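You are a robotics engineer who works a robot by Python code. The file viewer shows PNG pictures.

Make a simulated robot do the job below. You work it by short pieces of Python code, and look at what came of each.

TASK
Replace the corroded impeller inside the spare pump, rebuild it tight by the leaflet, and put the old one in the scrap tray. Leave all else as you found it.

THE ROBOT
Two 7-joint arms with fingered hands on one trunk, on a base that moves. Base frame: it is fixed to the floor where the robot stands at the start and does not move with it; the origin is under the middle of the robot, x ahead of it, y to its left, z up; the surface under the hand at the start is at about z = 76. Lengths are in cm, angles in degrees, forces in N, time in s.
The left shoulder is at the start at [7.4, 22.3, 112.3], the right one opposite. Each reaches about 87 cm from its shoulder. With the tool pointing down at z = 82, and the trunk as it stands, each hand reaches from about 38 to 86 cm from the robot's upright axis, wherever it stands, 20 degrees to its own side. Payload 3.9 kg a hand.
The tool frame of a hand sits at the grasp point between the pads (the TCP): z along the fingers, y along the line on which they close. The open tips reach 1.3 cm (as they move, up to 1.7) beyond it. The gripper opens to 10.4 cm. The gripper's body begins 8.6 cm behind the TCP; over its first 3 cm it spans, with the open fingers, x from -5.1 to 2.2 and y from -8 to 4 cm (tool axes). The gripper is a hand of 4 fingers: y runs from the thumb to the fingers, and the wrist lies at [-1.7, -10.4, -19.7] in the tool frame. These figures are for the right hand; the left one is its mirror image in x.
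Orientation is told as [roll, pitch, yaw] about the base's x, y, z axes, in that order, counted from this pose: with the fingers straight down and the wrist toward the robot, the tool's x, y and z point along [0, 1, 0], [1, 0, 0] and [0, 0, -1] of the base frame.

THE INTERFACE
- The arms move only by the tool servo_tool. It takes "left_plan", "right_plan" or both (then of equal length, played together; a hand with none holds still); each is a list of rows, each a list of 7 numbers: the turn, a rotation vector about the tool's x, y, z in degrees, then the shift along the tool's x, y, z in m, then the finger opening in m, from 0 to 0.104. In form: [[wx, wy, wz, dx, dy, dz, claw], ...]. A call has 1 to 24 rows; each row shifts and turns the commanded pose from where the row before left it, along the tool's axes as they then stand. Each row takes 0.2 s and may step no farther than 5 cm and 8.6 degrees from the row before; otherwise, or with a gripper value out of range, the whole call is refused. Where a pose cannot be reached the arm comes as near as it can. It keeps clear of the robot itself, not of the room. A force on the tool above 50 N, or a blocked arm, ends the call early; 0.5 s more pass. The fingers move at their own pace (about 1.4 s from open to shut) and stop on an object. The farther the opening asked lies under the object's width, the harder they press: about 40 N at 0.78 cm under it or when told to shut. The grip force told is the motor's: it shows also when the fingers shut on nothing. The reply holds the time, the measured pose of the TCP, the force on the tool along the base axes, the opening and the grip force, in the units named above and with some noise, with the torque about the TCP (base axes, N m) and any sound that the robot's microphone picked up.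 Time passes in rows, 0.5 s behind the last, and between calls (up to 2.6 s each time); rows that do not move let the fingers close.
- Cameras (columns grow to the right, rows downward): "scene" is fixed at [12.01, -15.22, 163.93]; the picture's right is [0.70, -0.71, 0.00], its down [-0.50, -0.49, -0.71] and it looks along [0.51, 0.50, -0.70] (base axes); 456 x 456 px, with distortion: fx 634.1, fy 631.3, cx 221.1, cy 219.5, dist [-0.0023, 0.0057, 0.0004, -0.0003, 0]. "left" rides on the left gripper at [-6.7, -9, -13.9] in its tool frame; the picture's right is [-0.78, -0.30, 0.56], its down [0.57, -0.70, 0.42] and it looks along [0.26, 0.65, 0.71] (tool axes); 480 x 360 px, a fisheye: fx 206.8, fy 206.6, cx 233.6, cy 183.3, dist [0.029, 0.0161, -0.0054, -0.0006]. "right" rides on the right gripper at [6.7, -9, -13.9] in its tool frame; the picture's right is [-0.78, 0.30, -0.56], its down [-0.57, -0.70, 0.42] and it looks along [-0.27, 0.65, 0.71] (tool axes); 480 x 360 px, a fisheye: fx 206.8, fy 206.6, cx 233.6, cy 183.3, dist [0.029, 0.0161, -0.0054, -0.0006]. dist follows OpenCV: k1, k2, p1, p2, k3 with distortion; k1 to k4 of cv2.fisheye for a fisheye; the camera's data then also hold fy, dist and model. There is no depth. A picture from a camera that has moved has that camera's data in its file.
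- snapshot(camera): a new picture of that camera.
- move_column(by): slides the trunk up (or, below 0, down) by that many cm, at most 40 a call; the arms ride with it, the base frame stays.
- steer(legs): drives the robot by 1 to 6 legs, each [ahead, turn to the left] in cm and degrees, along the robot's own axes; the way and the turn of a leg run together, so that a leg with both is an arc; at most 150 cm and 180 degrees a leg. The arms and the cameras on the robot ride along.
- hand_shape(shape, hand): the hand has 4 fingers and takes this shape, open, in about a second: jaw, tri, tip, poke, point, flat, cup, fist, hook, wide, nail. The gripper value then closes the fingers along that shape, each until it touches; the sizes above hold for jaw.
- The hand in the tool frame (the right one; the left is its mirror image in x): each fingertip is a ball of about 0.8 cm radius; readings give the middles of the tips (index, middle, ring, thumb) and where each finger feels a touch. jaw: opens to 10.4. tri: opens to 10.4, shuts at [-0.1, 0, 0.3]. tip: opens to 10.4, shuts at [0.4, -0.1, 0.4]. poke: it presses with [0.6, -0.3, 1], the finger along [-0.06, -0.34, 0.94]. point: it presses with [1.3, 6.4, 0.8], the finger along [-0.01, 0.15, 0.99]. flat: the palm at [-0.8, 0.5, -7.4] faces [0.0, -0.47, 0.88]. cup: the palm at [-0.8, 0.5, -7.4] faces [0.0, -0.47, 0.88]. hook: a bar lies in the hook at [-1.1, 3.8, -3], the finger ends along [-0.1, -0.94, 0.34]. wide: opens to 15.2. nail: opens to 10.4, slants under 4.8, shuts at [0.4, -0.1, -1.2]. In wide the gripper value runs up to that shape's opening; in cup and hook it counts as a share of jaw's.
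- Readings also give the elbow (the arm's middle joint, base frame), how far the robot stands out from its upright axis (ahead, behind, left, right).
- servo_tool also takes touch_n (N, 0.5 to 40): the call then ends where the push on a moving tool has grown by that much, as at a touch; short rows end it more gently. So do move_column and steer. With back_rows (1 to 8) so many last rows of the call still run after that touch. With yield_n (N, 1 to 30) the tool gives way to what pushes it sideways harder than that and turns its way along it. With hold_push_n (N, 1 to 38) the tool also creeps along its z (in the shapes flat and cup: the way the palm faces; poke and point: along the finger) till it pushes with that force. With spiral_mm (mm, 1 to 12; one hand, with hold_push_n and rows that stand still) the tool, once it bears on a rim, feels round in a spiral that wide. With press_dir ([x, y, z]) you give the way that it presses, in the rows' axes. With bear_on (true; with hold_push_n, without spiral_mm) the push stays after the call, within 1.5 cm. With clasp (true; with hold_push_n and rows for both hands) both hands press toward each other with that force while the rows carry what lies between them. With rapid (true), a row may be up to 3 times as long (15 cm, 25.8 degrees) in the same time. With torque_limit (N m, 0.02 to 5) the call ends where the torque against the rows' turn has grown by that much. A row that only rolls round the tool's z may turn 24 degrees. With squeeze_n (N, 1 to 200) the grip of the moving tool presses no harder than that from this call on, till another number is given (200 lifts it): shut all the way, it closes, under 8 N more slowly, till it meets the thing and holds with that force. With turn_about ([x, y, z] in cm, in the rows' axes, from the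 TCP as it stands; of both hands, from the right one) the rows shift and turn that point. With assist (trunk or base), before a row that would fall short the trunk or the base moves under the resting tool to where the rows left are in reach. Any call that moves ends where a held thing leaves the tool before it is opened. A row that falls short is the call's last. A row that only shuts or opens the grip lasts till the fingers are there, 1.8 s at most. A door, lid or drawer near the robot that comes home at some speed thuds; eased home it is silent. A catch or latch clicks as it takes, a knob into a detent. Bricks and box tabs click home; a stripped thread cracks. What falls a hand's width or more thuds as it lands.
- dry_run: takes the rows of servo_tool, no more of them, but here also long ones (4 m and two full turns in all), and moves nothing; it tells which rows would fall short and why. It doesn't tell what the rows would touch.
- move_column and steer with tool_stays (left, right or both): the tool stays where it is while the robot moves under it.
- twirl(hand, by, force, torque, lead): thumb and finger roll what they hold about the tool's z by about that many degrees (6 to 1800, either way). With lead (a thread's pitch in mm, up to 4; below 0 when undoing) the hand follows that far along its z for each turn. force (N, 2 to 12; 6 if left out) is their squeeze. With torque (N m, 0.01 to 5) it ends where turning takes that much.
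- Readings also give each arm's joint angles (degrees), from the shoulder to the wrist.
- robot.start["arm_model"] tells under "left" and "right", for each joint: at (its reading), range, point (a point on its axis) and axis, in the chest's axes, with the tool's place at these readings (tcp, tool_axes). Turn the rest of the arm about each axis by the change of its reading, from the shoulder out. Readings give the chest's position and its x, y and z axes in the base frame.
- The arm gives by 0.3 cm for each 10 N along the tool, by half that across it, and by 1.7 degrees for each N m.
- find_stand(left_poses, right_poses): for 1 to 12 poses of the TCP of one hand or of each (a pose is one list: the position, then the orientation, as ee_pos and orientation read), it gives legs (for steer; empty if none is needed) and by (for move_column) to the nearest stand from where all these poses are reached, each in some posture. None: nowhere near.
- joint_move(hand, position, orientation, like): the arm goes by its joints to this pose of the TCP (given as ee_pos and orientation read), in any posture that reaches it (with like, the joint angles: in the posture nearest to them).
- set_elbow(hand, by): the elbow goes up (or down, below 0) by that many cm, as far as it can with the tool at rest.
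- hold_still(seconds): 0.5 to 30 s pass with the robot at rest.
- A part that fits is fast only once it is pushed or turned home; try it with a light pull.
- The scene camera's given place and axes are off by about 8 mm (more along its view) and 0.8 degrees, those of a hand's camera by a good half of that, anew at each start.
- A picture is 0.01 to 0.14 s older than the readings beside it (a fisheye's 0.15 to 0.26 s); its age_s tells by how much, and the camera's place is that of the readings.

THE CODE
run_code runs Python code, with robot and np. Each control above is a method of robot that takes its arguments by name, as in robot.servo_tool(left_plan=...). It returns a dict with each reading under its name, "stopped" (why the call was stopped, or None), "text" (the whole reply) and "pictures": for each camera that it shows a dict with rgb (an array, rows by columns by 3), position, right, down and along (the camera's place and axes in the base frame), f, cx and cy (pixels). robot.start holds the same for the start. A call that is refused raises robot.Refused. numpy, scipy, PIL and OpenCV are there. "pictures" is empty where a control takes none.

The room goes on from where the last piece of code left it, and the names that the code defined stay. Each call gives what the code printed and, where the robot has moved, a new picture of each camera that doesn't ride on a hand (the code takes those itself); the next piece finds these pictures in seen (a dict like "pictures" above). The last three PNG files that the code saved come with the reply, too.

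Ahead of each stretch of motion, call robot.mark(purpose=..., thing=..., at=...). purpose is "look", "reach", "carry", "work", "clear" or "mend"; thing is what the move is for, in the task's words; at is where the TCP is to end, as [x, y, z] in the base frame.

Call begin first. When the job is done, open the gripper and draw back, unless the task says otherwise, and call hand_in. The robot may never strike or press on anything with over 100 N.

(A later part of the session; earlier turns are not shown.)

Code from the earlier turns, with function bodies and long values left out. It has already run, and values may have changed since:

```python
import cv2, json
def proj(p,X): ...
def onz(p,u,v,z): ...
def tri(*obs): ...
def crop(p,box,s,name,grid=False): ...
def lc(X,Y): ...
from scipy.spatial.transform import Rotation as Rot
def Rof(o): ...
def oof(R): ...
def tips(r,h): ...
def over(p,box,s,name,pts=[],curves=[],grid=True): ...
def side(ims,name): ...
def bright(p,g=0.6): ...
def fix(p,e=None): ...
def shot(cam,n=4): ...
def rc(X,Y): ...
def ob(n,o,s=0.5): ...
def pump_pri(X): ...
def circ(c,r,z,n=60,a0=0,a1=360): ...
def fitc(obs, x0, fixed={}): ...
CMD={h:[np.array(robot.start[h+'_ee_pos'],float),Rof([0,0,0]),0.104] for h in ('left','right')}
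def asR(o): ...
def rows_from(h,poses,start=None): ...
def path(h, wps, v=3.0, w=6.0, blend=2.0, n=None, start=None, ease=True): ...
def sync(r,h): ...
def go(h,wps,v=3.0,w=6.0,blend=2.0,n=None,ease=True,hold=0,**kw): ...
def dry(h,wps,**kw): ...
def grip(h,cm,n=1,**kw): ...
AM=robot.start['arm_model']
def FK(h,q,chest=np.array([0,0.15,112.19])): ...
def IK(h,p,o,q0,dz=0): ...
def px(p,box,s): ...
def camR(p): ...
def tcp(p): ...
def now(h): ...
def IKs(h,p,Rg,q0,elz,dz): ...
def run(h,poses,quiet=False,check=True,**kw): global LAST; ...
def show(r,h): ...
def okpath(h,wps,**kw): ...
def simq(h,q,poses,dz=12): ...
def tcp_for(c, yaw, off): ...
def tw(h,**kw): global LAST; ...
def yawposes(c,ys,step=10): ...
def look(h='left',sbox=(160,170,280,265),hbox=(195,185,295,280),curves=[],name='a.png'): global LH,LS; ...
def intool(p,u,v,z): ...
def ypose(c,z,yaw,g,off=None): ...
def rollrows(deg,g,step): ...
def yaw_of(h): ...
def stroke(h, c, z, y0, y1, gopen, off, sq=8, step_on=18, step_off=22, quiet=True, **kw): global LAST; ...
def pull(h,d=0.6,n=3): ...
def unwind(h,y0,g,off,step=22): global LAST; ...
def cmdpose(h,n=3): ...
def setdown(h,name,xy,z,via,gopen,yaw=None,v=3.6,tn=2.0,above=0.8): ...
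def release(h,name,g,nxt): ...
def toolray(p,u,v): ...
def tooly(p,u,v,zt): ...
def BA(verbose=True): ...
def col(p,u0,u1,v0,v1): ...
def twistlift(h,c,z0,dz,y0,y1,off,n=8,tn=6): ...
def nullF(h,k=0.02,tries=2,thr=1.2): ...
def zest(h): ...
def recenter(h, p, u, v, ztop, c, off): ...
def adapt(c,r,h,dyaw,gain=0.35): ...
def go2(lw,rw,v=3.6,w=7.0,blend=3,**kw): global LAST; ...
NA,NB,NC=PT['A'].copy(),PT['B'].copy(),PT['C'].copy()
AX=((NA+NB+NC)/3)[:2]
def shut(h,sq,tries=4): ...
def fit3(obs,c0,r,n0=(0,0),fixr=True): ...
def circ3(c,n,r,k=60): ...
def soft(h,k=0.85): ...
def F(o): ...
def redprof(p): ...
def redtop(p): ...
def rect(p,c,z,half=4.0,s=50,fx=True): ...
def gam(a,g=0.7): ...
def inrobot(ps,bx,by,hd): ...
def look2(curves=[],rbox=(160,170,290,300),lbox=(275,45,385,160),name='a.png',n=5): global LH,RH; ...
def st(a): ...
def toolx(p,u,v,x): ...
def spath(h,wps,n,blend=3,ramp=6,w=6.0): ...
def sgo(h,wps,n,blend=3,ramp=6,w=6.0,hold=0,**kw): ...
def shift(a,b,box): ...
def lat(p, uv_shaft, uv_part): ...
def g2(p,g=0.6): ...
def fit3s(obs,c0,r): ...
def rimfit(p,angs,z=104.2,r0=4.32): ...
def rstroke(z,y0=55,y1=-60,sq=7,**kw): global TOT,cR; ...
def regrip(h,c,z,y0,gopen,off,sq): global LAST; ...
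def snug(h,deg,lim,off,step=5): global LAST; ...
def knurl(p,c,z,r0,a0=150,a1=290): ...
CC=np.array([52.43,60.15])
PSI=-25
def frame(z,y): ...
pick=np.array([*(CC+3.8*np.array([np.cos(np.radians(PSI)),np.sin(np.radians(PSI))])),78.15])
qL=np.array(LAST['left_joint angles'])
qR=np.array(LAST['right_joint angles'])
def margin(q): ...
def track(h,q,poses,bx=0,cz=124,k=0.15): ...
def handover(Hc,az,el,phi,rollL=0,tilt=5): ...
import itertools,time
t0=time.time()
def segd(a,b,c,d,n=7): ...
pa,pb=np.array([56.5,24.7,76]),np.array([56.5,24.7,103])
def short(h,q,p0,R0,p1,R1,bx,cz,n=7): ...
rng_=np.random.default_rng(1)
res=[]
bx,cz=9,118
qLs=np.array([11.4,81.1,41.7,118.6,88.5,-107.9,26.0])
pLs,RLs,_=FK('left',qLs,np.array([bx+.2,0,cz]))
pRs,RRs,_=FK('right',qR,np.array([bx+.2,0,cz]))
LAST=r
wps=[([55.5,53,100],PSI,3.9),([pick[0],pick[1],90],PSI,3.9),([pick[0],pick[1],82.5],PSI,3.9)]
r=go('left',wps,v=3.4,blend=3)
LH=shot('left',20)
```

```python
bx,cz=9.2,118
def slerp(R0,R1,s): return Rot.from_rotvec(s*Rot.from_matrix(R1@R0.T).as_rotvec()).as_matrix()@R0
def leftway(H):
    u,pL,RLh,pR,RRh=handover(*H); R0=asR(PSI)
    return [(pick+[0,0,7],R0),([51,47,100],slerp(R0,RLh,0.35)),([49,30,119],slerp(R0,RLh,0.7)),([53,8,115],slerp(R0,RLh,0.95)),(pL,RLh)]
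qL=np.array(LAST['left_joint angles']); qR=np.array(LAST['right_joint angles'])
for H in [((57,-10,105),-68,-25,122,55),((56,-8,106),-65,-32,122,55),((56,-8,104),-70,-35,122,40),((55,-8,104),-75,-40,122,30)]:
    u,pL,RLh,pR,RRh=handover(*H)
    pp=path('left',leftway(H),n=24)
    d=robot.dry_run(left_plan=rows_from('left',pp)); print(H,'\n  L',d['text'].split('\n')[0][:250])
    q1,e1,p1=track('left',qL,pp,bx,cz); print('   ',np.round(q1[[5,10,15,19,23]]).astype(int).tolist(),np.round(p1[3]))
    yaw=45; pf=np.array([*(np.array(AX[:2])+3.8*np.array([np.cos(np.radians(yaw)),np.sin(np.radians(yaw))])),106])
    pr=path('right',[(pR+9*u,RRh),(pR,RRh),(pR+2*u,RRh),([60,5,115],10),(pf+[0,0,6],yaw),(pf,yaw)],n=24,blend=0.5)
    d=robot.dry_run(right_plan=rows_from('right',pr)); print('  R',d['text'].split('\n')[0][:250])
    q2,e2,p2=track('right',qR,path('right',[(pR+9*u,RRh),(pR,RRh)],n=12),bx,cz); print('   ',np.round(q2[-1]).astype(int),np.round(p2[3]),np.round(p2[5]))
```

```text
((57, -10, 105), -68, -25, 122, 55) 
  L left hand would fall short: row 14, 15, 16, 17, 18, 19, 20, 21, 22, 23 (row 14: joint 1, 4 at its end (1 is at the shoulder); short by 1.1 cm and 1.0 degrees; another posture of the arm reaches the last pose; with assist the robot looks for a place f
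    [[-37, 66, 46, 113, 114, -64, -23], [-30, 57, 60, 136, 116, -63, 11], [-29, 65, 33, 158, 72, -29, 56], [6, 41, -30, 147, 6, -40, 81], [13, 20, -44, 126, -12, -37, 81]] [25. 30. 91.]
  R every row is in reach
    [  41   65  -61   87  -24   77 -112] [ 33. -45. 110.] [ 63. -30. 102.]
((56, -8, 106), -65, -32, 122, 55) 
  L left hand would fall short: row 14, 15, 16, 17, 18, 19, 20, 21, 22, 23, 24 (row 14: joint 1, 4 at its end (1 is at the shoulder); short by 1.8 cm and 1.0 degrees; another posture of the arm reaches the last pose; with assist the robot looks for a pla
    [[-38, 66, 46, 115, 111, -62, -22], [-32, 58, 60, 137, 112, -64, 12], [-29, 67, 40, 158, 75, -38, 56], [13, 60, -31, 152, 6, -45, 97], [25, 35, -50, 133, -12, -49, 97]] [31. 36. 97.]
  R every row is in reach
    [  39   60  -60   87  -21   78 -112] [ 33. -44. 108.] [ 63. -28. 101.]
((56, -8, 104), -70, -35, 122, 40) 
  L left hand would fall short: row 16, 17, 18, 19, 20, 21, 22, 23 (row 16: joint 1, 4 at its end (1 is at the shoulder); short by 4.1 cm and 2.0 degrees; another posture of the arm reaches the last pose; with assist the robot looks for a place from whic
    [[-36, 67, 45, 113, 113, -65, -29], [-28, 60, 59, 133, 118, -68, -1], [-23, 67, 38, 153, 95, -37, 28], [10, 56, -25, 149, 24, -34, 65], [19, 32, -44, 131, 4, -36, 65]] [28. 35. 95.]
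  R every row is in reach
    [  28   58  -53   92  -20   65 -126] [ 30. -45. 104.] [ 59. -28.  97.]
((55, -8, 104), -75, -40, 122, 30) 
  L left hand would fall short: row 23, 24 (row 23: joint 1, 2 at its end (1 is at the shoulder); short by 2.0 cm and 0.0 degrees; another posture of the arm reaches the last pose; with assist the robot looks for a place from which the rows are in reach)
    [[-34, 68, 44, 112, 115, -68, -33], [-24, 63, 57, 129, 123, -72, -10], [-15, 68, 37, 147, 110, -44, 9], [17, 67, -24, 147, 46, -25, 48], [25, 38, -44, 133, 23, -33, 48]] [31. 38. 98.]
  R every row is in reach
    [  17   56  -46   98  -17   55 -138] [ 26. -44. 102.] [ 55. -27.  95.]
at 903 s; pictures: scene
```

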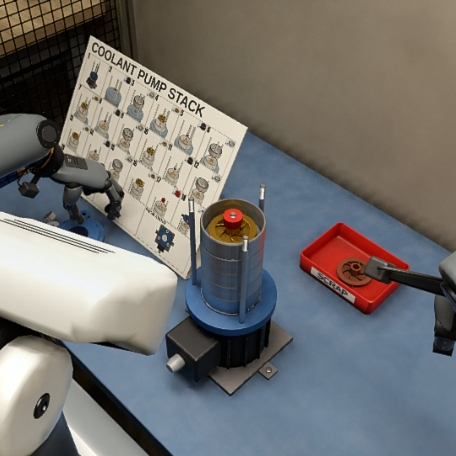

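```python
def leftway(H,x1=56,x2=62,x3=61,f=(0.35,0.7,0.95),z2=119):
    u,pL,RLh,pR,RRh=handover(*H); R0=asR(PSI)
    return [(pick+[0,0,7],R0),([x1,50,105],slerp(R0,RLh,f[0])),([x2,30,z2],slerp(R0,RLh,f[1])),([x3,6,116],slerp(R0,RLh,f[2])),(pL,RLh)]
for H in [((58,-8,105),-66,-28,122,52),((58,-8,104),-70,-35,122,40)]:
  for kw in [dict(x2=60),dict(x2=66,x3=64),dict(x2=64,x3=62,f=(0.5,0.85,1.0)),dict(x2=64,x3=62,f=(0.2,0.5,0.85))]:
    pp=path('left',leftway(H,**kw),n=24)
    d=robot.dry_run(left_plan=rows_from('left',pp)); print(H,kw,'\n  L',d['text'].split('\n')[0][:150])
    q1,e1,p1=track('left',qL,pp,bx,cz); print('   ',np.round(q1[[5,10,15,19,23]]).astype(int).tolist(),np.round(p1[3]))
```

```text
((58, -8, 105), -66, -28, 122, 52) {'x2': 60} 
  L every row is in reach
    [[-24, 75, 38, 100, 114, -67, -25], [-17, 73, 42, 120, 113, -58, 6], [-12, 84, 20, 140, 75, -22, 57], [17, 50, -27, 141, 15, -39, 83], [16, 26, -44, 128, -11, -38, 83]] [27. 33. 93.]
((58, -8, 105), -66, -28, 122, 52) {'x2': 66, 'x3': 64} 
  L every row is in reach
    [[-24, 75, 39, 100, 115, -67, -25], [-9, 79, 31, 112, 114, -54, 4], [4, 94, 2, 132, 77, -14, 59], [20, 48, -27, 137, 18, -38, 81], [16, 25, -43, 128, -10, -38, 81]] [27. 32. 93.]
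((58, -8, 105), -66, -28, 122, 52) {'x2': 64, 'x3': 62, 'f': (0.5, 0.85, 1.0)} 
  L every row is in reach
    [[-23, 72, 39, 97, 119, -67, -26], [-13, 70, 36, 116, 115, -52, 4], [-5, 82, 9, 137, 67, -16, 62], [15, 43, -26, 139, 15, -39, 78], [14, 23, -42, 128, -9, -39, 78]] [26. 31. 92.]
((58, -8, 105), -66, -28, 122, 52) {'x2': 64, 'x3': 62, 'f': (0.2, 0.5, 0.85)} 
  L every row is in reach
    [[-26, 79, 38, 103, 109, -67, -23], [-11, 85, 34, 114, 112, -59, 5], [-3, 100, 14, 134, 90, -22, 49], [25, 60, -31, 140, 18, -39, 89], [19, 30, -46, 127, -13, -38, 90]] [28. 34. 94.]
((58, -8, 104), -70, -35, 122, 40) {'x2': 60} 
  L every row is in reach
    [[-23, 76, 38, 99, 115, -69, -30], [-13, 74, 40, 117, 117, -61, -4], [-3, 84, 17, 136, 98, -27, 27], [22, 56, -27, 139, 32, -32, 64], [22, 31, -43, 128, 7, -34, 64]] [30. 35. 95.]
((58, -8, 104), -70, -35, 122, 40) {'x2': 66, 'x3': 64} 
  L every row is in reach
    [[-23, 76, 38, 99, 115, -69, -29], [-3, 80, 27, 109, 118, -58, -6], [14, 85, 1, 128, 100, -27, 24], [25, 55, -28, 135, 35, -31, 62], [21, 31, -43, 128, 7, -35, 63]] [30. 35. 95.]
((58, -8, 104), -70, -35, 122, 40) {'x2': 64, 'x3': 62, 'f': (0.5, 0.85, 1.0)} 
  L every row is in reach
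    [[-20, 73, 37, 95, 120, -71, -33], [-6, 72, 32, 111, 120, -59, -8], [4, 79, 10, 132, 99, -26, 22], [21, 52, -26, 137, 34, -32, 60], [20, 29, -42, 128, 9, -36, 60]] [29. 34. 94.]
((58, -8, 104), -70, -35, 122, 40) {'x2': 64, 'x3': 62, 'f': (0.2, 0.5, 0.85)} 
  L every row is in reach
    [[-25, 79, 38, 103, 110, -68, -26], [-7, 87, 31, 112, 115, -60, -2], [12, 98, 3, 131, 104, -27, 27], [29, 63, -31, 138, 34, -33, 69], [23, 34, -45, 127, 4, -33, 69]] [30. 36. 96.]
at 903 s; pictures: scene
```

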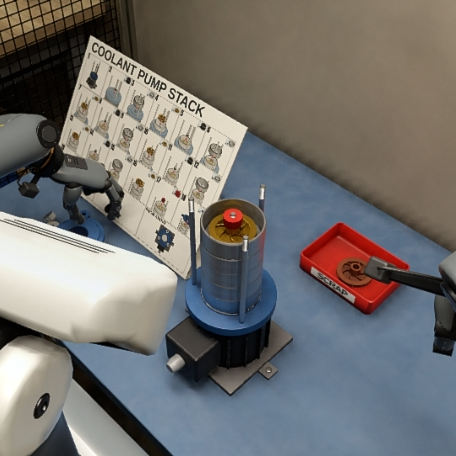

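```python
b=(170,170,320,340); f=px(LH,b,6)
x,res=fitc([f(*q) for q in [(600,480),(660,497),(700,545),(714,600),(700,665),(655,718),(590,739),(530,720),(490,670),(479,610),(490,570)]],[*CC,2.09,78.45],{3:78.45}); print(x,res)
uv=proj(fix(LH),np.array([[x[0],x[1],78.45]]))[0]
print('tool z by camera',LH['position'][2]-13.9,zest('left'))
recenter('left',LH,uv[0],uv[1],78.45,CC,None)
t=tcp_for(CC,PSI,(0.1,-3.78)); print(t)
r=go('left',[([t[0],t[1],80.6],PSI,3.9)],v=1.0)
r=go('left',[([t[0],t[1],78.12],PSI,3.9)],v=0.45,ease=False,touch_n=4)
LH=shot('left',12); print(r['left_fingertips'])
over(fix(LH),(180,170,300,310),7,'a.png',pts=tips(LAST,'left'),curves=[circ(CC,2.09,78.45),circ(CC,5,78.1,120)])
```

```text
[52.31 60.31  2.05 78.45] [ 0.04  0.03 -0.02 -0.02 -0.02 -0.    0.02  0.02  0.   -0.   -0.06]
tool z by camera 82.46 82.46377504790019
in tool [ 0.21 -3.93  4.01] tcp by sight [55.91 58.3 ] cmd [55.87 58.54 82.5 ] read [55.84, 58.23, 82.51]
[55.81 58.46]
left t 904.5 stop: None pos [55.64, 58.79, 80.51] ori [-0.1, 0.1, -25.0] F [-0.6, 0.4, 0.6] T [0.0, 0.01, -0.01] w 3.76 gf 0.0 | cmd [55.81 58.46 80.6 ] | settled [55.7  58.64 80.42] | q [ -9  74   0  82 103 -51 -48]
left t 906.1 stop: None pos [55.5, 58.51, 78.17] ori [-0.1, 0.1, -25.0] F [-0.5, 0.6, -0.1] T [0.03, -0.04, 0.0] w 3.76 gf 0.1 | cmd [55.81 58.46 78.12] | settled [55.43 58.59 78.02] | q [ -8  71  -2  80 101 -50 -49]
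[[-0.95, 2.74, 0.39], [1.18, 2.66, 0.38], [3.03, -0.62, -5.43], [-0.04, -2.78, 0.32]]
at 906 s; pictures: scene, a.png
```

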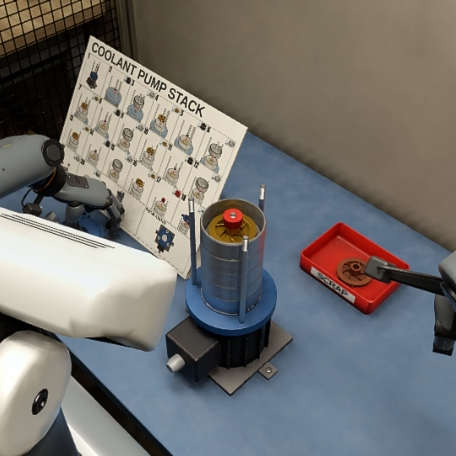

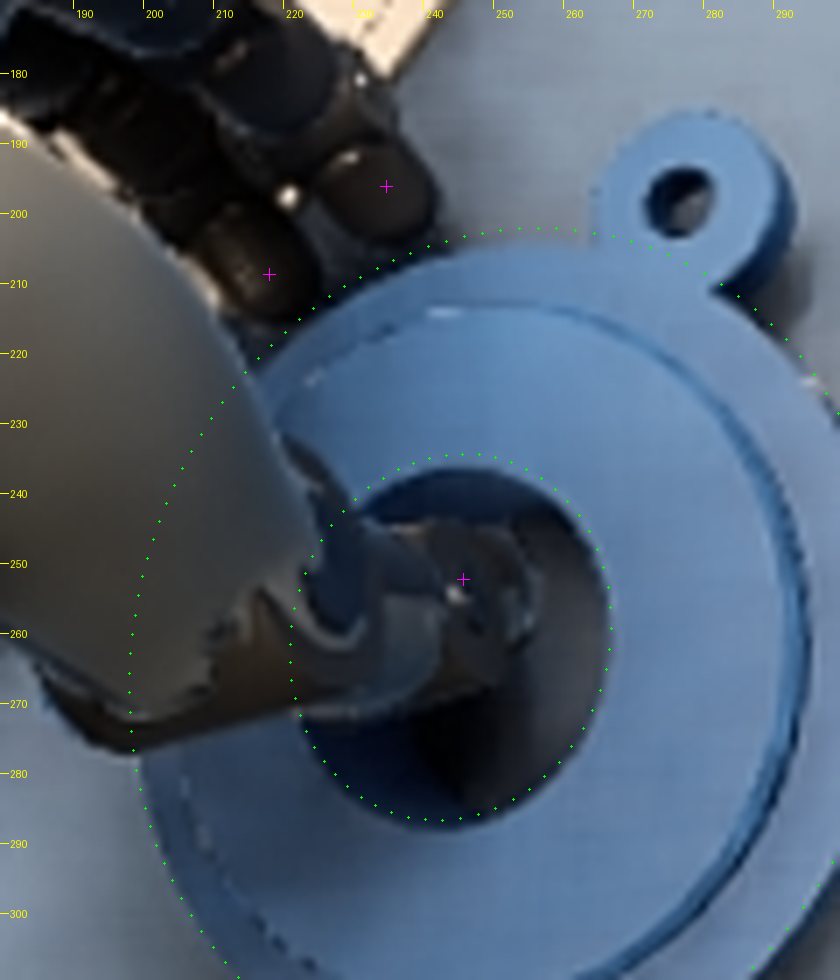

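```python
r=shut('left',26)
La=shot('left',10)
robot.mark(purpose='carry',thing='cover, to turn it over',at=[60.0,-7.0,108.0])
P=CMD['left'][0].copy()
r=sgo('left',[(P+[0,0,1.5],)],n=5,ramp=2,hold=3); print(r['left_fingertips'])
Lb=shot('left',10)
side([over(fix(La),(190,175,310,325),5,None),over(fix(Lb),(190,175,310,325),5,None,pts=tips(LAST,'left'))],'a.png')
```

```text
left t 907.7 stop: None pos [55.5, 58.48, 78.17] ori [-0.1, 0.1, -25.0] F [1.1, -0.5, 0.5] T [-0.02, -0.01, -0.04] w 1.81 gf 25.6 | cmd [55.81 58.46 78.12] | settled [55.44 58.57 78.02] | q [ -8  71  -2  80 101 -50 -50]
   > left_mean force: [0.08, -0.23, 0.25]
   > left_touch: [[-0.65, 1.32, 0.34], [1.0, 1.29, 0.31], -, [-0.03, -1.38, 0.34]]
   tips [[-0.8, 1.7, 0.4], [1.07, 1.78, 0.46], [3.04, -0.6, -5.93], [0.15, -1.96, 0.31]]
left t 909.4 stop: None pos [55.73, 58.63, 79.61] ori [-0.1, -0.3, -24.9] F [0.1, 1.0, -4.1] T [-0.05, -0.15, 0.02] w 1.71 gf 25.7 | cmd [55.81 58.46 79.62] | settled [55.67 58.39 79.5 ] | q [ -9  73   0  81 102 -51 -48]
   > left_mean force: [-0.03, -0.05, -4.22]
   > left_touch: [[-0.7, 1.17, 0.41], [1.03, 1.16, 0.36], -, [-0.11, -1.51, 0.31]]
[[-0.8, 1.7, 0.4], [1.01, 1.7, 0.38], [2.92, -0.52, -6.43], [0.0, -2.0, 0.34]]
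at 909 s; pictures: scene, a.png
```

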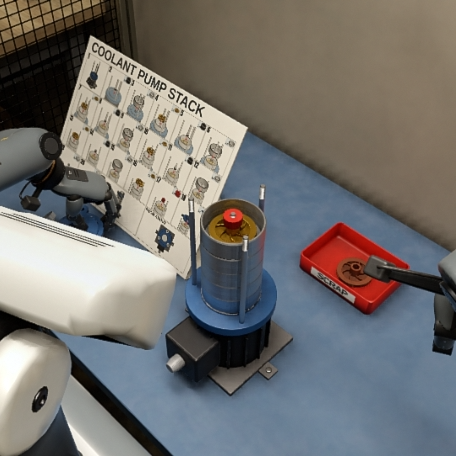

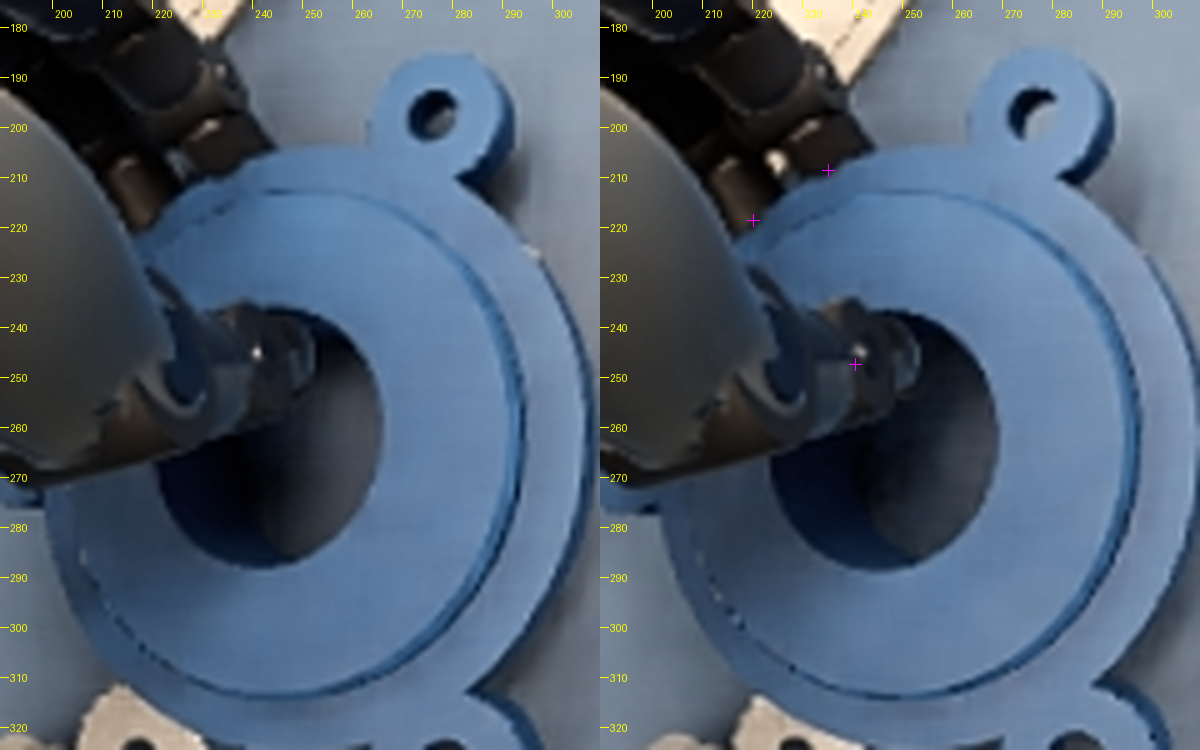

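```python
def shiftg(a,b,box):
    A=a['rgb'][box[1]:box[3],box[0]:box[2]].astype(np.float32).mean(2); B=b['rgb'][box[1]:box[3],box[0]:box[2]].astype(np.float32).mean(2)
    W=np.eye(2,3,dtype=np.float32); cv2.findTransformECC(A,B,W,cv2.MOTION_TRANSLATION,(3,100,1e-5),None,3); return W[:,2]
r=sgo('left',[(P+[0,0,4.0],)],n=6,ramp=3,hold=2); print(r['left_fingertips'])
Lc=shot('left',10)
print(shiftg(La,Lb,(255,275,300,318)),shiftg(Lb,Lc,(255,280,300,318)))
side([over(fix(Lb),(190,175,310,325),5,None),over(fix(Lc),(190,175,310,325),5,None,pts=tips(LAST,'left'))],'a.png')
```

```text
left t 911.1 stop: None pos [55.75, 58.45, 82.1] ori [-0.1, 0.0, -25.0] F [0.2, -0.4, -5.0] T [-0.07, -0.17, 0.0] w 1.71 gf 25.5 | cmd [55.81 58.46 82.12] | settled [55.77 58.5  82.2 ] | q [-11  75   3  84 103 -52 -46]
   > left_mean force: [0.18, 0.05, -4.36]
   > left_touch: [[-0.67, 1.16, 0.39], [1.02, 1.24, 0.43], -, [-0.04, -1.52, 0.25]]
[[-0.8, 1.7, 0.4], [1.01, 1.7, 0.38], [2.92, -0.52, -6.43], [0.0, -2.0, 0.34]]
[ 4.92 -1.31] [ 0.31 -0.22]
at 911 s; pictures: scene, a.png
```

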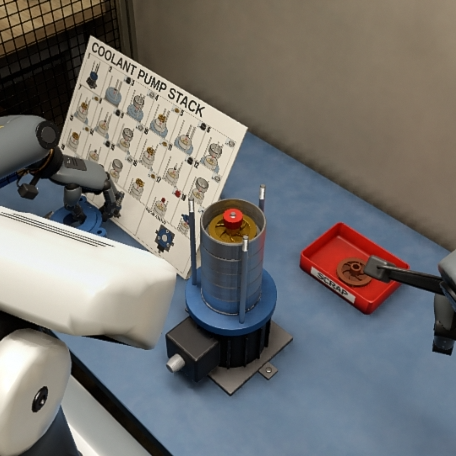

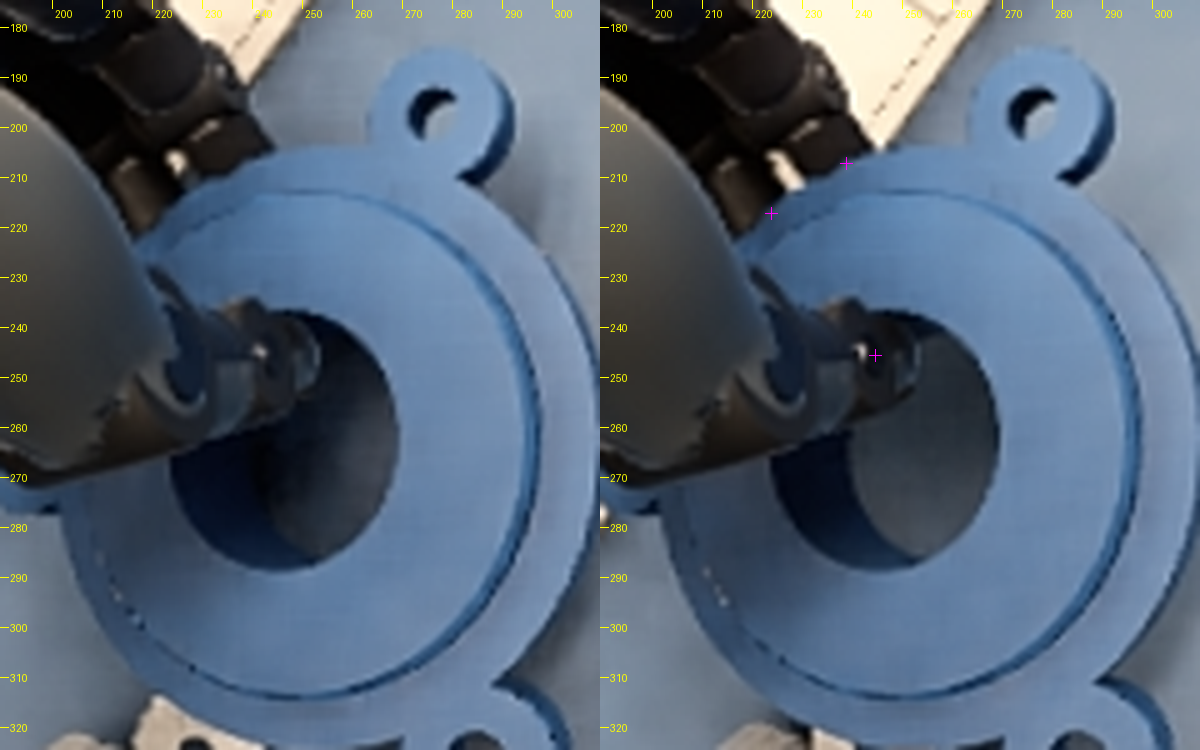

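```python
H=((58,-8,105),-66,-28,122,50)
u,pL,RLh,pR,RRh=handover(*H)
def hang(yaw,pitch,roll=0):
    return asR(yaw)@Rot.from_euler('x',-pitch,degrees=True).as_matrix()@Rot.from_euler('z',roll,degrees=True).as_matrix()
print(np.round(hang(-25,55),2))
print('final as yaw/pitch/roll',[(s,round(float(np.degrees(Rot.from_matrix(hang(-66,62,s).T@RLh).magnitude())),1)) for s in (-50,50)])
def clear(h,qs,poses):
    out=[]
    rodp=np.array([[c[0],c[1],z] for c in (NA,NB,NC) for z in (95,101,107)]+[[*AX[:2],z] for z in (104,)])
    for q,(p,R,g) in zip(qs,poses):
        _,_,pts=FK(h,q,np.array([bx,0,cz])); sx=-1 if h=='left' else 1
        cov=p+R@np.array([0,-3.7,0.9]); ring=cov+6.9*(np.outer(np.cos(np.arange(12)*np.pi/6),R[:,0])+np.outer(np.sin(np.arange(12)*np.pi/6),R[:,1]))
        cam=p+R@np.array([sx*6.7,-9,-13.9]); fore=pts[3]+np.linspace(0,1,8)[:,None]*(pts[5]-pts[3]); hand=pts[5]+np.linspace(0,1,6)[:,None]*(p-pts[5])
        D=lambda A:np.linalg.norm(np.atleast_2d(A)[:,None]-rodp[None],axis=2).min()
        out.append([D(ring),D(cam)-2.5,D(fore)-5.5,D(hand)-5.5,ring[:,2].min()-76,cam[2]-78.5,min(pts[3][2],pts[5][2])-82])
    return np.round(np.min(out,0),1)
qL=np.array(LAST['left_joint angles'])
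sr=50 if Rot.from_matrix(hang(-66,62,50).T@RLh).magnitude()<0.1 else -50
W1=[([55.5,55.5,96],hang(-30,55))]
W2=[([57.5,48,110],hang(-38,62,0.1*sr)),([64,30,123],hang(-52,62,0.45*sr)),([63,8,119],hang(-62,62,0.85*sr)),(pL,RLh)]
pp=path('left',W1+W2,n=24); d=robot.dry_run(left_plan=rows_from('left',pp)); print(d['text'].split('\n')[0][:200])
pp=path('left',W1+W2,n=48,blend=3); q1,e1,p1=track('left',qL,pp,bx,cz); print(np.round(q1[3::4]).astype(int)); print(clear('left',q1,pp))
```

```text
[[ 0.42  0.52  0.74]
 [ 0.91 -0.24 -0.35]
 [ 0.    0.82 -0.57]]
final as yaw/pitch/roll [(-50, 0.0), (50, 100.0)]
every row is in reach
[[-19  66  22  87 111 -55 -58]
 [-18  52  36  87 117 -64 -67]
 [-12  41  47  86 122 -72 -72]
 [ -9  38  50  97 122 -71 -60]
 [ -6  37  50 108 119 -67 -46]
 [ -3  40  44 118 111 -58 -27]
 [  4  46  34 124 101 -50  -7]
 [  5  49  21 133  83 -40  16]
 [ 10  45   3 140  54 -40  42]
 [ 14  33 -15 140  29 -45  55]
 [ 12  22 -30 136  10 -43  58]
 [  9  14 -39 129  -2 -39  61]]
[ 5.8 15.6  5.4  5.1  5.4 17.7  8.3]
at 911 s; pictures: scene
```

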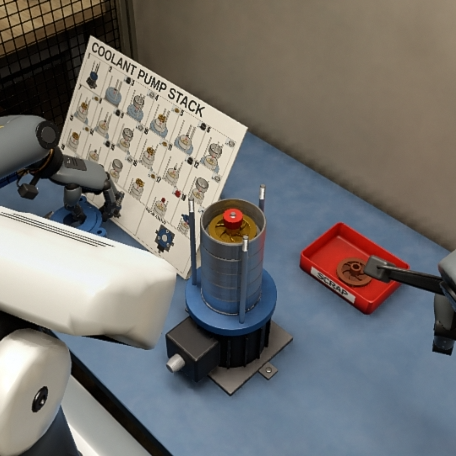

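```python
r=sgo('left',W1,n=14,ramp=4); print(r['left_fingertips'],r['left_elbow'])
Ld=shot('left',10)
print(shiftg(Lc,Ld,(255,280,300,318)))
side([over(fix(Lc),(190,175,310,325),5,None),over(fix(Ld),(190,175,310,325),5,None)],'a.png')
```

```text
left t 914.3 stop: None pos [55.45, 55.64, 95.91] ori [-0.6, -55.0, -29.5] F [1.0, -0.2, -4.6] T [-0.07, -0.1, 0.04] w 1.68 gf 25.9 | cmd [55.5 55.5 96. ] | settled [55.4  55.64 95.85] | q [-17  48  41  83 136 -67 -79]
   > left_touch: [[-0.71, 1.24, 0.4], [1.01, 1.27, 0.43], -, [0.1, -1.53, 0.3]]
[[-0.8, 1.7, 0.4], [1.01, 1.7, 0.38], [2.98, -0.41, -6.44], [0.09, -2.08, 0.33]] [10.73, 45.15, 100.45]
Traceback (most recent call last):
  File "code170", line 3, in <module>
    print(shiftg(Lc,Ld,(255,280,300,318)))
          ~~~~~~^^^^^^^^^^^^^^^^^^^^^^^^^
  File "code168", line 3, in shiftg
    W=np.eye(2,3,dtype=np.float32); cv2.findTransformECC(A,B,W,cv2.MOTION_TRANSLATION,(3,100,1e-5),None,3); return W[:,2]
                                    ~~~~~~~~~~~~~~~~~~~~^^^^^^^^^^^^^^^^^^^^^^^^^^^^^^^^^^^^^^^^^^^^^^^^^^
cv2.error: OpenCV(4.12.0) /io/opencv/modules/video/src/ecc.cpp:589: error: (-7:Iterations do not converge) The algorithm stopped before its convergence. The correlation is going to be minimized. Images may be uncorrelated or non-overlapped in function 'findTransformECC'
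at 914 s; pictures: scene
```

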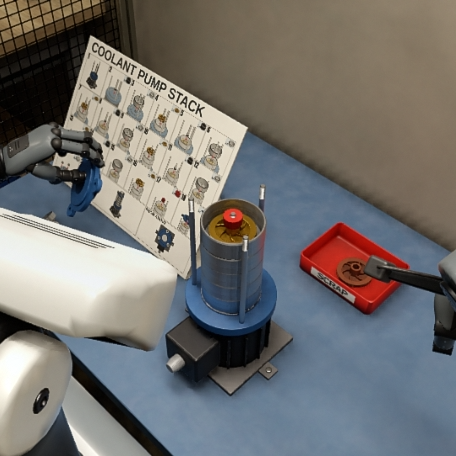

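```python
side([over(fix(Lc),(190,175,320,335),4.5,None),over(fix(g2(Ld,0.7)),(190,175,320,335),4.5,None)],'a.png')
LS=shot('scene',10); over(fix(g2(LS,0.8)),(30,115,130,230),8,'b.png')
pp=spath('left',W2,24,3,5); d=robot.dry_run(left_plan=rows_from('left',pp)); print(d['text'].split('\n')[0][:200])
rw=np.array(rows_from('left',pp)); print(np.linalg.norm(rw[:,:3],axis=1).max(),np.linalg.norm(rw[:,3:6],axis=1).max())
```

```text
every row is in reach
3.515665674474952 0.04459103694168691
at 914 s; pictures: scene, a.png, b.png
```

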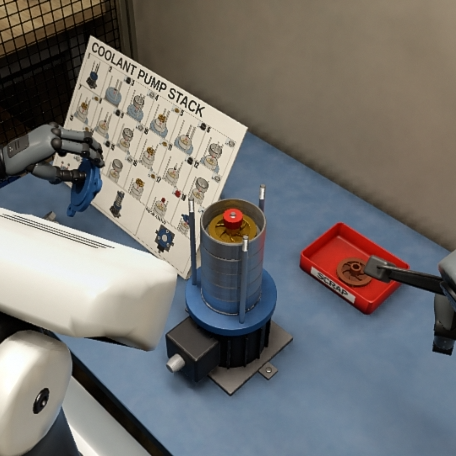

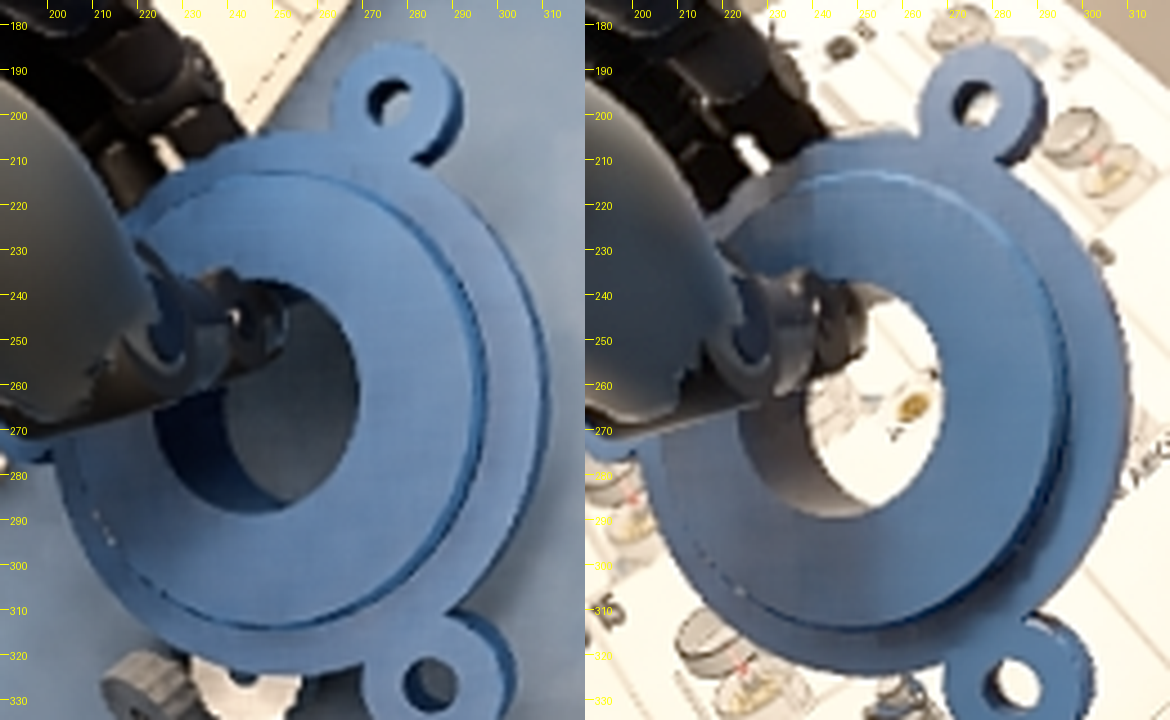

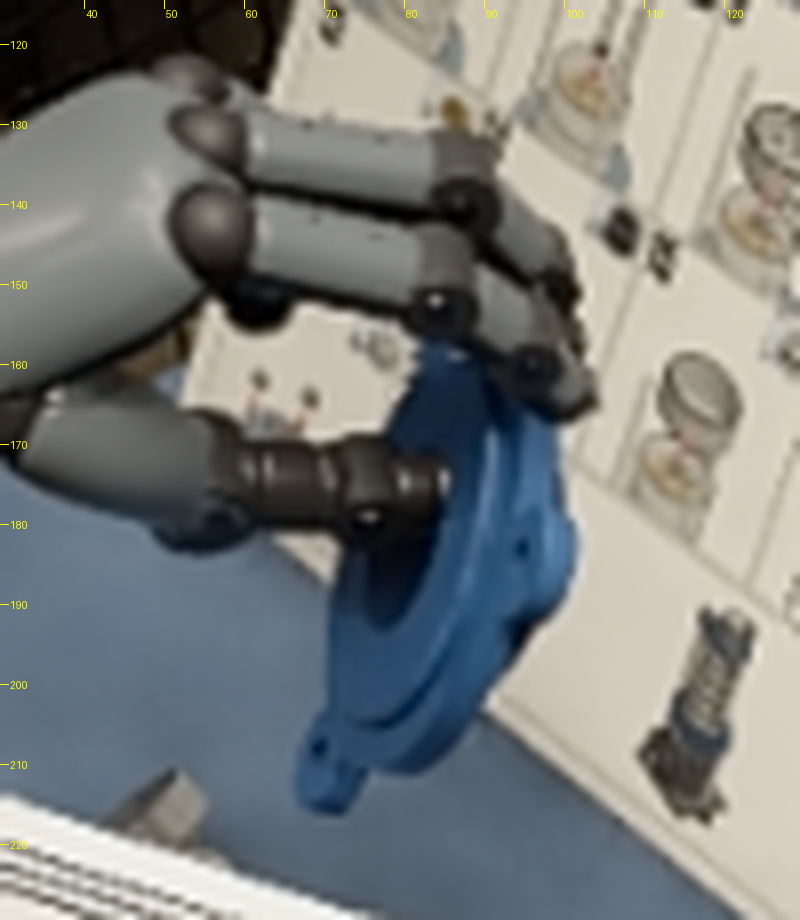

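```python
r=robot.hand_shape(shape='tri',hand='right'); LAST=r; CMD['right'][2]=0.104
pre=pR+8.5*u
pr=spath('right',[(pre+[0,-1,1],slerp(CMD['right'][1],RRh,0.8),5.0),(pre,RRh,3.9)],21,2,3,w=14); pr=pr+[pr[-1]]*3
pl=spath('left',W2,24,3,5)
a=dict(left_plan=rows_from('left',pl),right_plan=rows_from('right',pr))
rw=np.array(a['right_plan']); print(np.linalg.norm(rw[:,:3],axis=1).max(),np.linalg.norm(rw[:,3:6],axis=1).max(),pre,pL)
d=robot.dry_run(**a); print(d['text'].split('\n')[0][:200])
print([round(float(np.linalg.norm(x[0]-y[0])),1) for x,y in zip(pl,pr)])
```

```text
7.512643421694558 0.009801570082475345 [ 61.03 -13.51  97.41] [ 60.99  -7.56 107.34]
left hand would fall short: row 21, 22, 23, 24 (row 21: joint 1, 2, 5 at its end (1 is at the shoulder); short by 2.0 cm and 1.0 degrees; another posture of the arm reaches the last pose; with assist 
[62.4, 61.9, 61.0, 60.0, 58.6, 57.3, 55.3, 53.1, 51.1, 49.5, 48.1, 46.2, 43.2, 39.9, 36.8, 33.4, 29.8, 25.4, 21.3, 17.7, 15.0, 13.1, 12.0, 11.6]
at 915 s; pictures: scene
```

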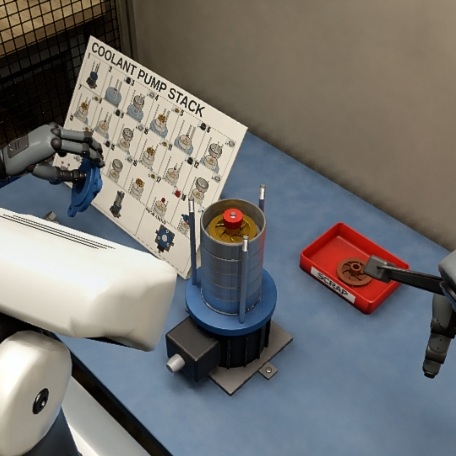

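```python
def dr(**a):
    t=robot.dry_run(**a)['text'].split('\n')[0]; return 'ok' if 'every row is in reach' in t else t[:110]
print('left alone',dr(left_plan=a['left_plan']),'| both',dr(**a))
print(LAST['left_joint angles'],LAST['left_elbow'])
for x2,z2,r2,r3 in [(64,123,0.45,0.85),(67,123,0.45,0.85),(64,123,0.2,0.6),(64,123,0.7,1.0),(61,121,0.45,0.85),(67,121,0.2,0.6)]:
  for pit in (62,52):
    W=[([57.5,48,110],hang(-38,pit,0.1*sr)),([x2,30,z2],hang(-52,pit,r2*sr)),([x2-1,8,119],hang(-62,pit,r3*sr)),(pL,RLh)]
    pl_=spath('left',W,24,3,5); rows=rows_from('left',pl_)
    print(x2,z2,r2,r3,pit,'|',dr(left_plan=rows),'|',dr(left_plan=rows,right_plan=a['right_plan']))
```

```text
left alone ok | both left hand would fall short: row 21, 22, 23, 24 (row 21: joint 1, 2, 5 at its end (1 is at the shoulder); short
[-17.0, 48.1, 40.7, 82.8, 135.7, -67.3, -79.4] [10.73, 45.15, 100.45]
64 123 0.45 0.85 62 | ok | left hand would fall short: row 21, 22, 23, 24 (row 21: joint 1, 2, 5 at its end (1 is at the shoulder); short
64 123 0.45 0.85 52 | ok | ok
67 123 0.45 0.85 62 | ok | left hand would fall short: row 22, 23 (row 22: joint 5 at its end (1 is at the shoulder); short by 0.4 cm and
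67 123 0.45 0.85 52 | ok | left hand would fall short: row 20, 22 (row 20: joint 2, 5 at its end (1 is at the shoulder); short by 3.9 cm 
64 123 0.2 0.6 62 | ok | left hand would fall short: row 23 (row 23: joint 5 at its end (1 is at the shoulder); short by 0.8 cm and 1.0
64 123 0.2 0.6 52 | ok | ok
64 123 0.7 1.0 62 | ok | left hand would fall short: row 15, 16, 17 (row 15: joint 1, 5 at its end (1 is at the shoulder); short by 2.2
64 123 0.7 1.0 52 | ok | ok
61 121 0.45 0.85 62 | ok | left hand would fall short: row 17, 23, 24 (row 17: joint 1, 5 at its end (1 is at the shoulder); short by 4.0
61 121 0.45 0.85 52 | ok | ok
67 121 0.2 0.6 62 | ok | left hand would fall short: row 23, 24 (row 23: joint 5 at its end (1 is at the shoulder); short by 0.7 cm and
67 121 0.2 0.6 52 | ok | left hand would fall short: row 23 (row 23: joint 5 at its end (1 is at the shoulder); short by 1.5 cm and 1.0
at 915 s; pictures: scene
```

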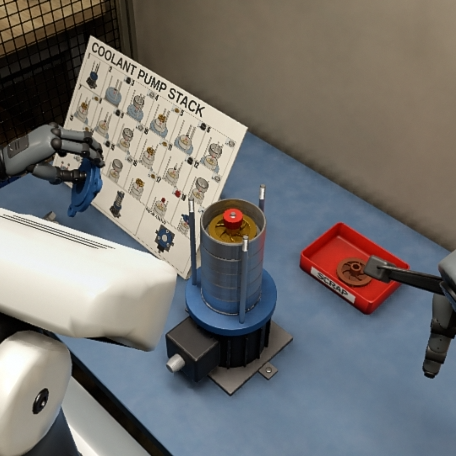

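```python
WA=[([57.0,51,108],hang(-35,55,0)),([60.5,41,120],hang(-44,52,0.2*sr))]
pl=spath('left',WA,21,3,5); pr=spath('right',[(pre+[0,-1,1],slerp(CMD['right'][1],RRh,0.8),5.0),(pre,RRh,3.9)],21,2,3,w=14)
a=dict(left_plan=rows_from('left',pl),right_plan=rows_from('right',pr)); print(dr(**a))
assert dr(**a)=='ok'
r=robot.servo_tool(**a); LAST=r; CMD['left']=list(pl[-1]); CMD['right']=list(pr[-1]); show(r,'left'); show(r,'right'); print(r['left_elbow'],r['right_elbow'])
Le=shot('left',8); side([over(fix(g2(Ld,0.7)),(190,175,320,335),4.5,None),over(fix(g2(Le,0.7)),(190,175,320,335),4.5,None)],'a.png')
WB=[([64,28,122.5],hang(-52,52,0.45*sr)),([63,8,119],hang(-62,54,0.85*sr)),(pL,RLh)]
pl=spath('left',WB,24,3,5); print(dr(left_plan=rows_from('left',pl)),'|',dr(left_plan=rows_from('left',pl),right_plan=[[0,0,0,0,0,0,0.039]]*24))
print(np.round(simq('left',r['left_joint angles'],inrobot(pl,9.2,0,0),dz=r['chest position'][2]-112.19)[2::3]).astype(int))
```

```text
ok
left t 920.1 stop: None pos [60.43, 41.22, 120.14] ori [-12.5, -50.7, -28.1] F [0.2, 0.4, -4.5] T [-0.01, -0.02, -0.01] w 1.69 gf 26.1 | cmd [ 60.5  41.  120. ] | settled [ 60.41  41.41 120.08] | q [-23  74  48 108 141 -46 -39]
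   > left_touch: [[-0.75, 1.24, 0.39], [1.04, 1.24, 0.42], -, [0.12, -1.46, 0.34]]
right t 920.1 stop: None pos [61.03, -13.68, 97.2] ori [165.4, 61.4, 97.4] F [-0.7, -0.5, -0.3] T [-0.01, -0.01, -0.03] w 3.86 gf 0.1 | cmd [ 61.03 -13.51  97.41] | settled [ 61.06 -13.55  97.39] | q [  42   56  -62   66  -23   89 -122]
[11.7, 50.71, 112.91] [34.97, -42.58, 106.71]
ok | ok
[[ -24   76   47  111  140  -42  -36]
 [ -26   86   45  117  140  -29  -25]
 [ -36   99   50  125  137  -12   -8]
 [-176  101  183  134  150    7   -9]
 [-204   82  212  138  159   26    0]
 [-221   66  227  139  162   47    3]
 [-233   52  236  135  165   60    4]
 [-237   48  238  133  166   63    4]]
at 920 s; pictures: scene, a.png
```

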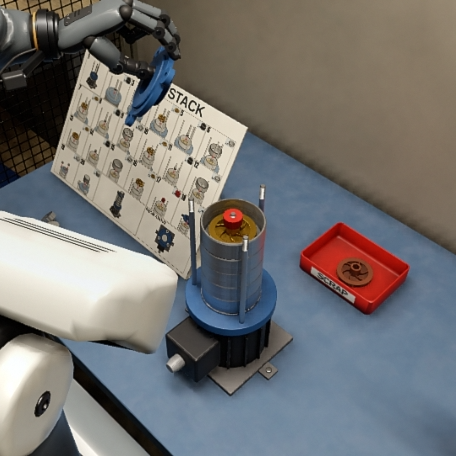

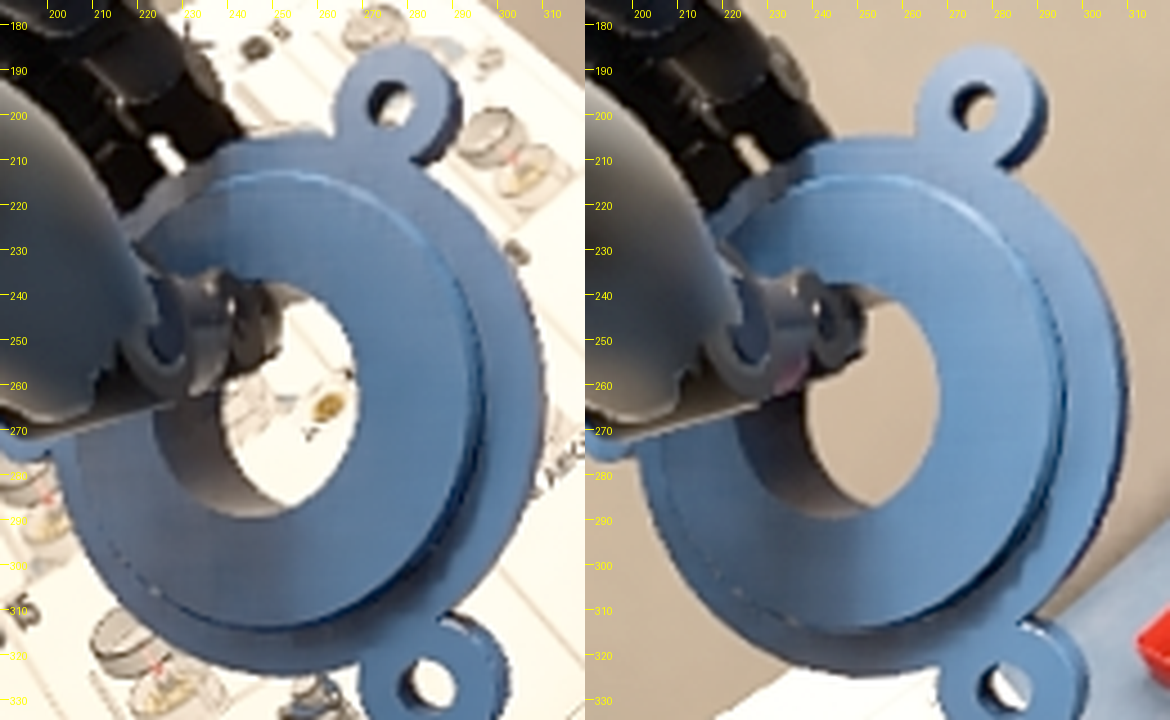

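```python
r=robot.set_elbow(hand='left',by=-16); LAST=r; show(r,'left'); print(r['left_elbow'])
pl=spath('left',WB,24,3,5); print(dr(left_plan=rows_from('left',pl)),'|',dr(left_plan=rows_from('left',pl),right_plan=[[0,0,0,0,0,0,0.039]]*24))
qs=simq('left',r['left_joint angles'],inrobot(pl,9.2,0,0),dz=r['chest position'][2]-112.19); print(np.round(qs[2::3]).astype(int)); print(clear('left',qs,pl))
```

```text
left t 921.7 stop: None pos [60.43, 41.19, 120.12] ori [-12.5, -50.7, -28.1] F [-0.2, -0.4, -4.8] T [-0.04, -0.07, 0.0] w 1.69 gf 26.0 | cmd [ 60.5  41.  120. ] | settled [ 60.39  41.39 120.07] | q [ 15  38  48 114  96 -81 -19]
   > left_touch: [[-0.72, 1.19, 0.41], [1.0, 1.19, 0.4], -, [-0.06, -1.5, 0.33]]
[25.69, 41.43, 98.07]
ok | ok
[[ 15  37  45 118  94 -79 -15]
 [ 17  36  36 124  86 -73  -2]
 [ 18  34  23 132  73 -68  14]
 [ 19  30   9 138  55 -65  30]
 [ 20  23  -8 140  36 -64  42]
 [ 13  14 -23 137  18 -55  45]
 [  7   6 -33 131   6 -46  46]
 [  5   3 -36 129   3 -42  46]]
[ 6.2 16.7  5.8  6.  22.8 34.8  7.3]
at 922 s; pictures: scene
```

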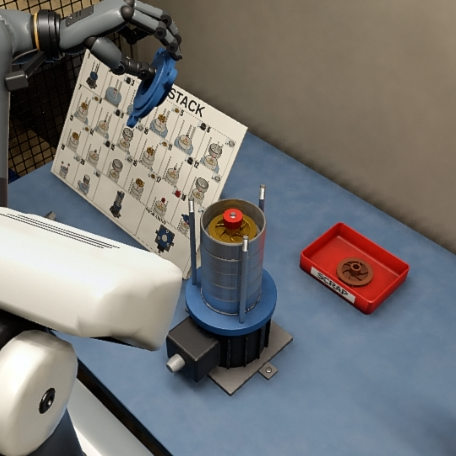

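```python
r=run('left',pl); print(r['left_elbow'],r['left_fingertips'])
Lf=shot('left',16); Rf=shot('right',16); LS=shot('scene',16)
side([over(fix(g2(Lf,0.7)),(190,165,340,355),4.2,None,pts=tips(LAST,'right')),over(fix(g2(Rf,0.7)),(110,160,300,350),4.2,None,pts=tips(LAST,'left'))],'a.png')
```

```text
left t 927.6 stop: None pos [60.75, -7.23, 107.41] ori [-55.1, -34.5, 2.6] F [0.5, -0.5, -4.4] T [-0.01, -0.1, -0.04] w 1.7 gf 26.4 | cmd [ 60.99  -7.56 107.34] | settled [ 60.87  -7.12 107.55] | q [  9  13 -38 129  -1 -40  59]
   > left_touch: [[-0.65, 1.19, 0.4], [0.95, 1.18, 0.43], -, [-0.04, -1.48, 0.28]]
[23.33, 26.78, 89.81] [[-0.8, 1.7, 0.4], [1.01, 1.7, 0.38], [2.98, -0.41, -6.44], [0.12, -1.98, 0.3]]
at 928 s; pictures: scene, a.png
```

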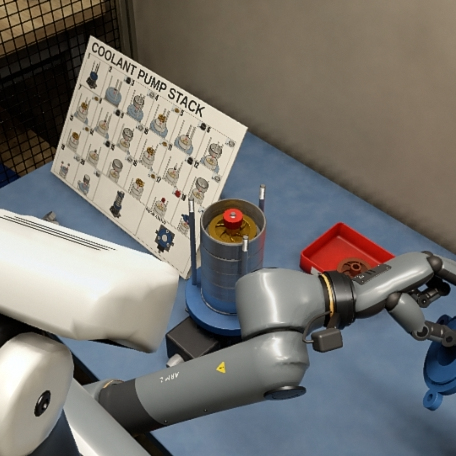

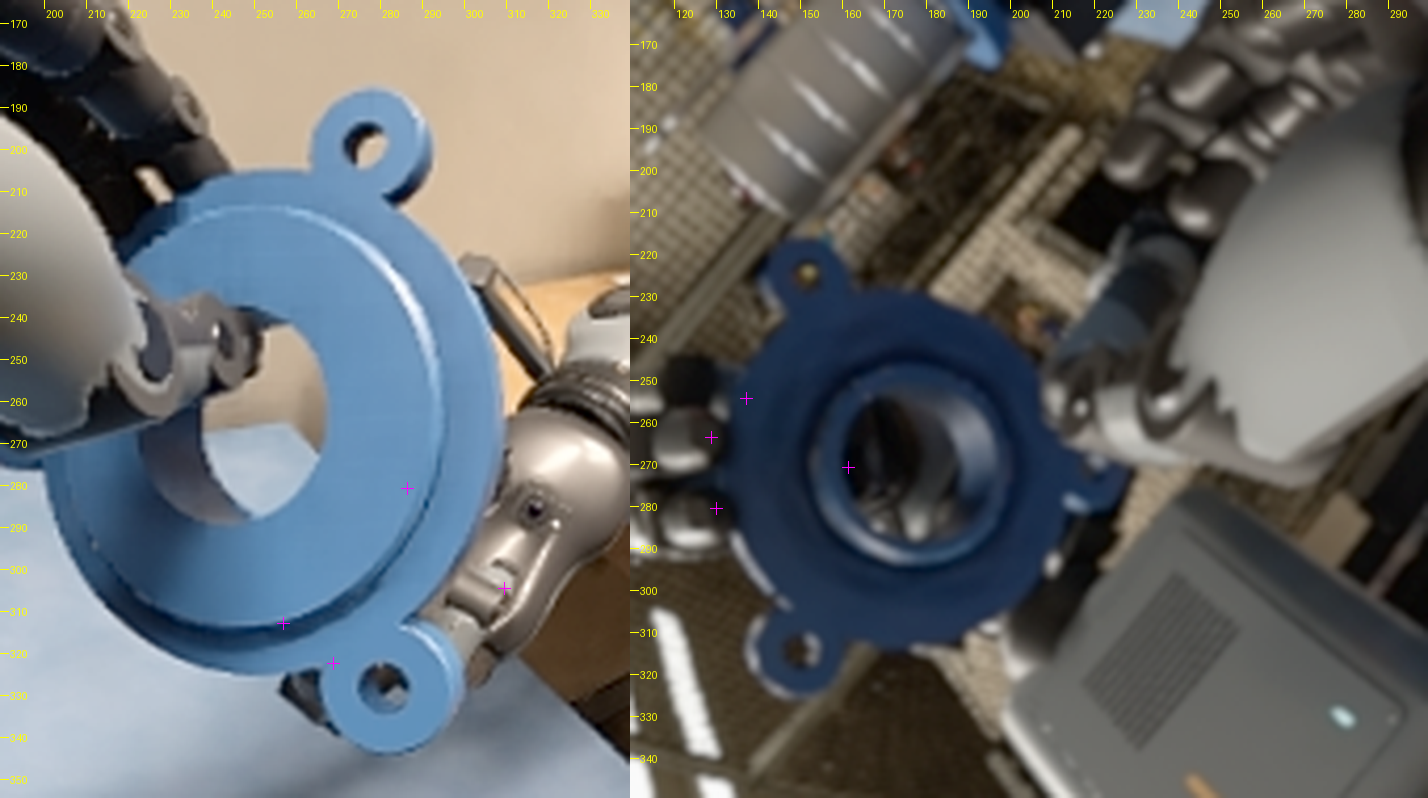

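```python
Lf=shot('left',24); Rf=shot('right',24)
bl=(190,175,320,350); brr=(120,208,236,334)
over(fix(g2(Lf,0.9)),bl,6,'a.png'); over(fix(g2(Rf,0.5)),brr,8,'b.png')
```

```text
at 928 s; pictures: a.png, b.png
```

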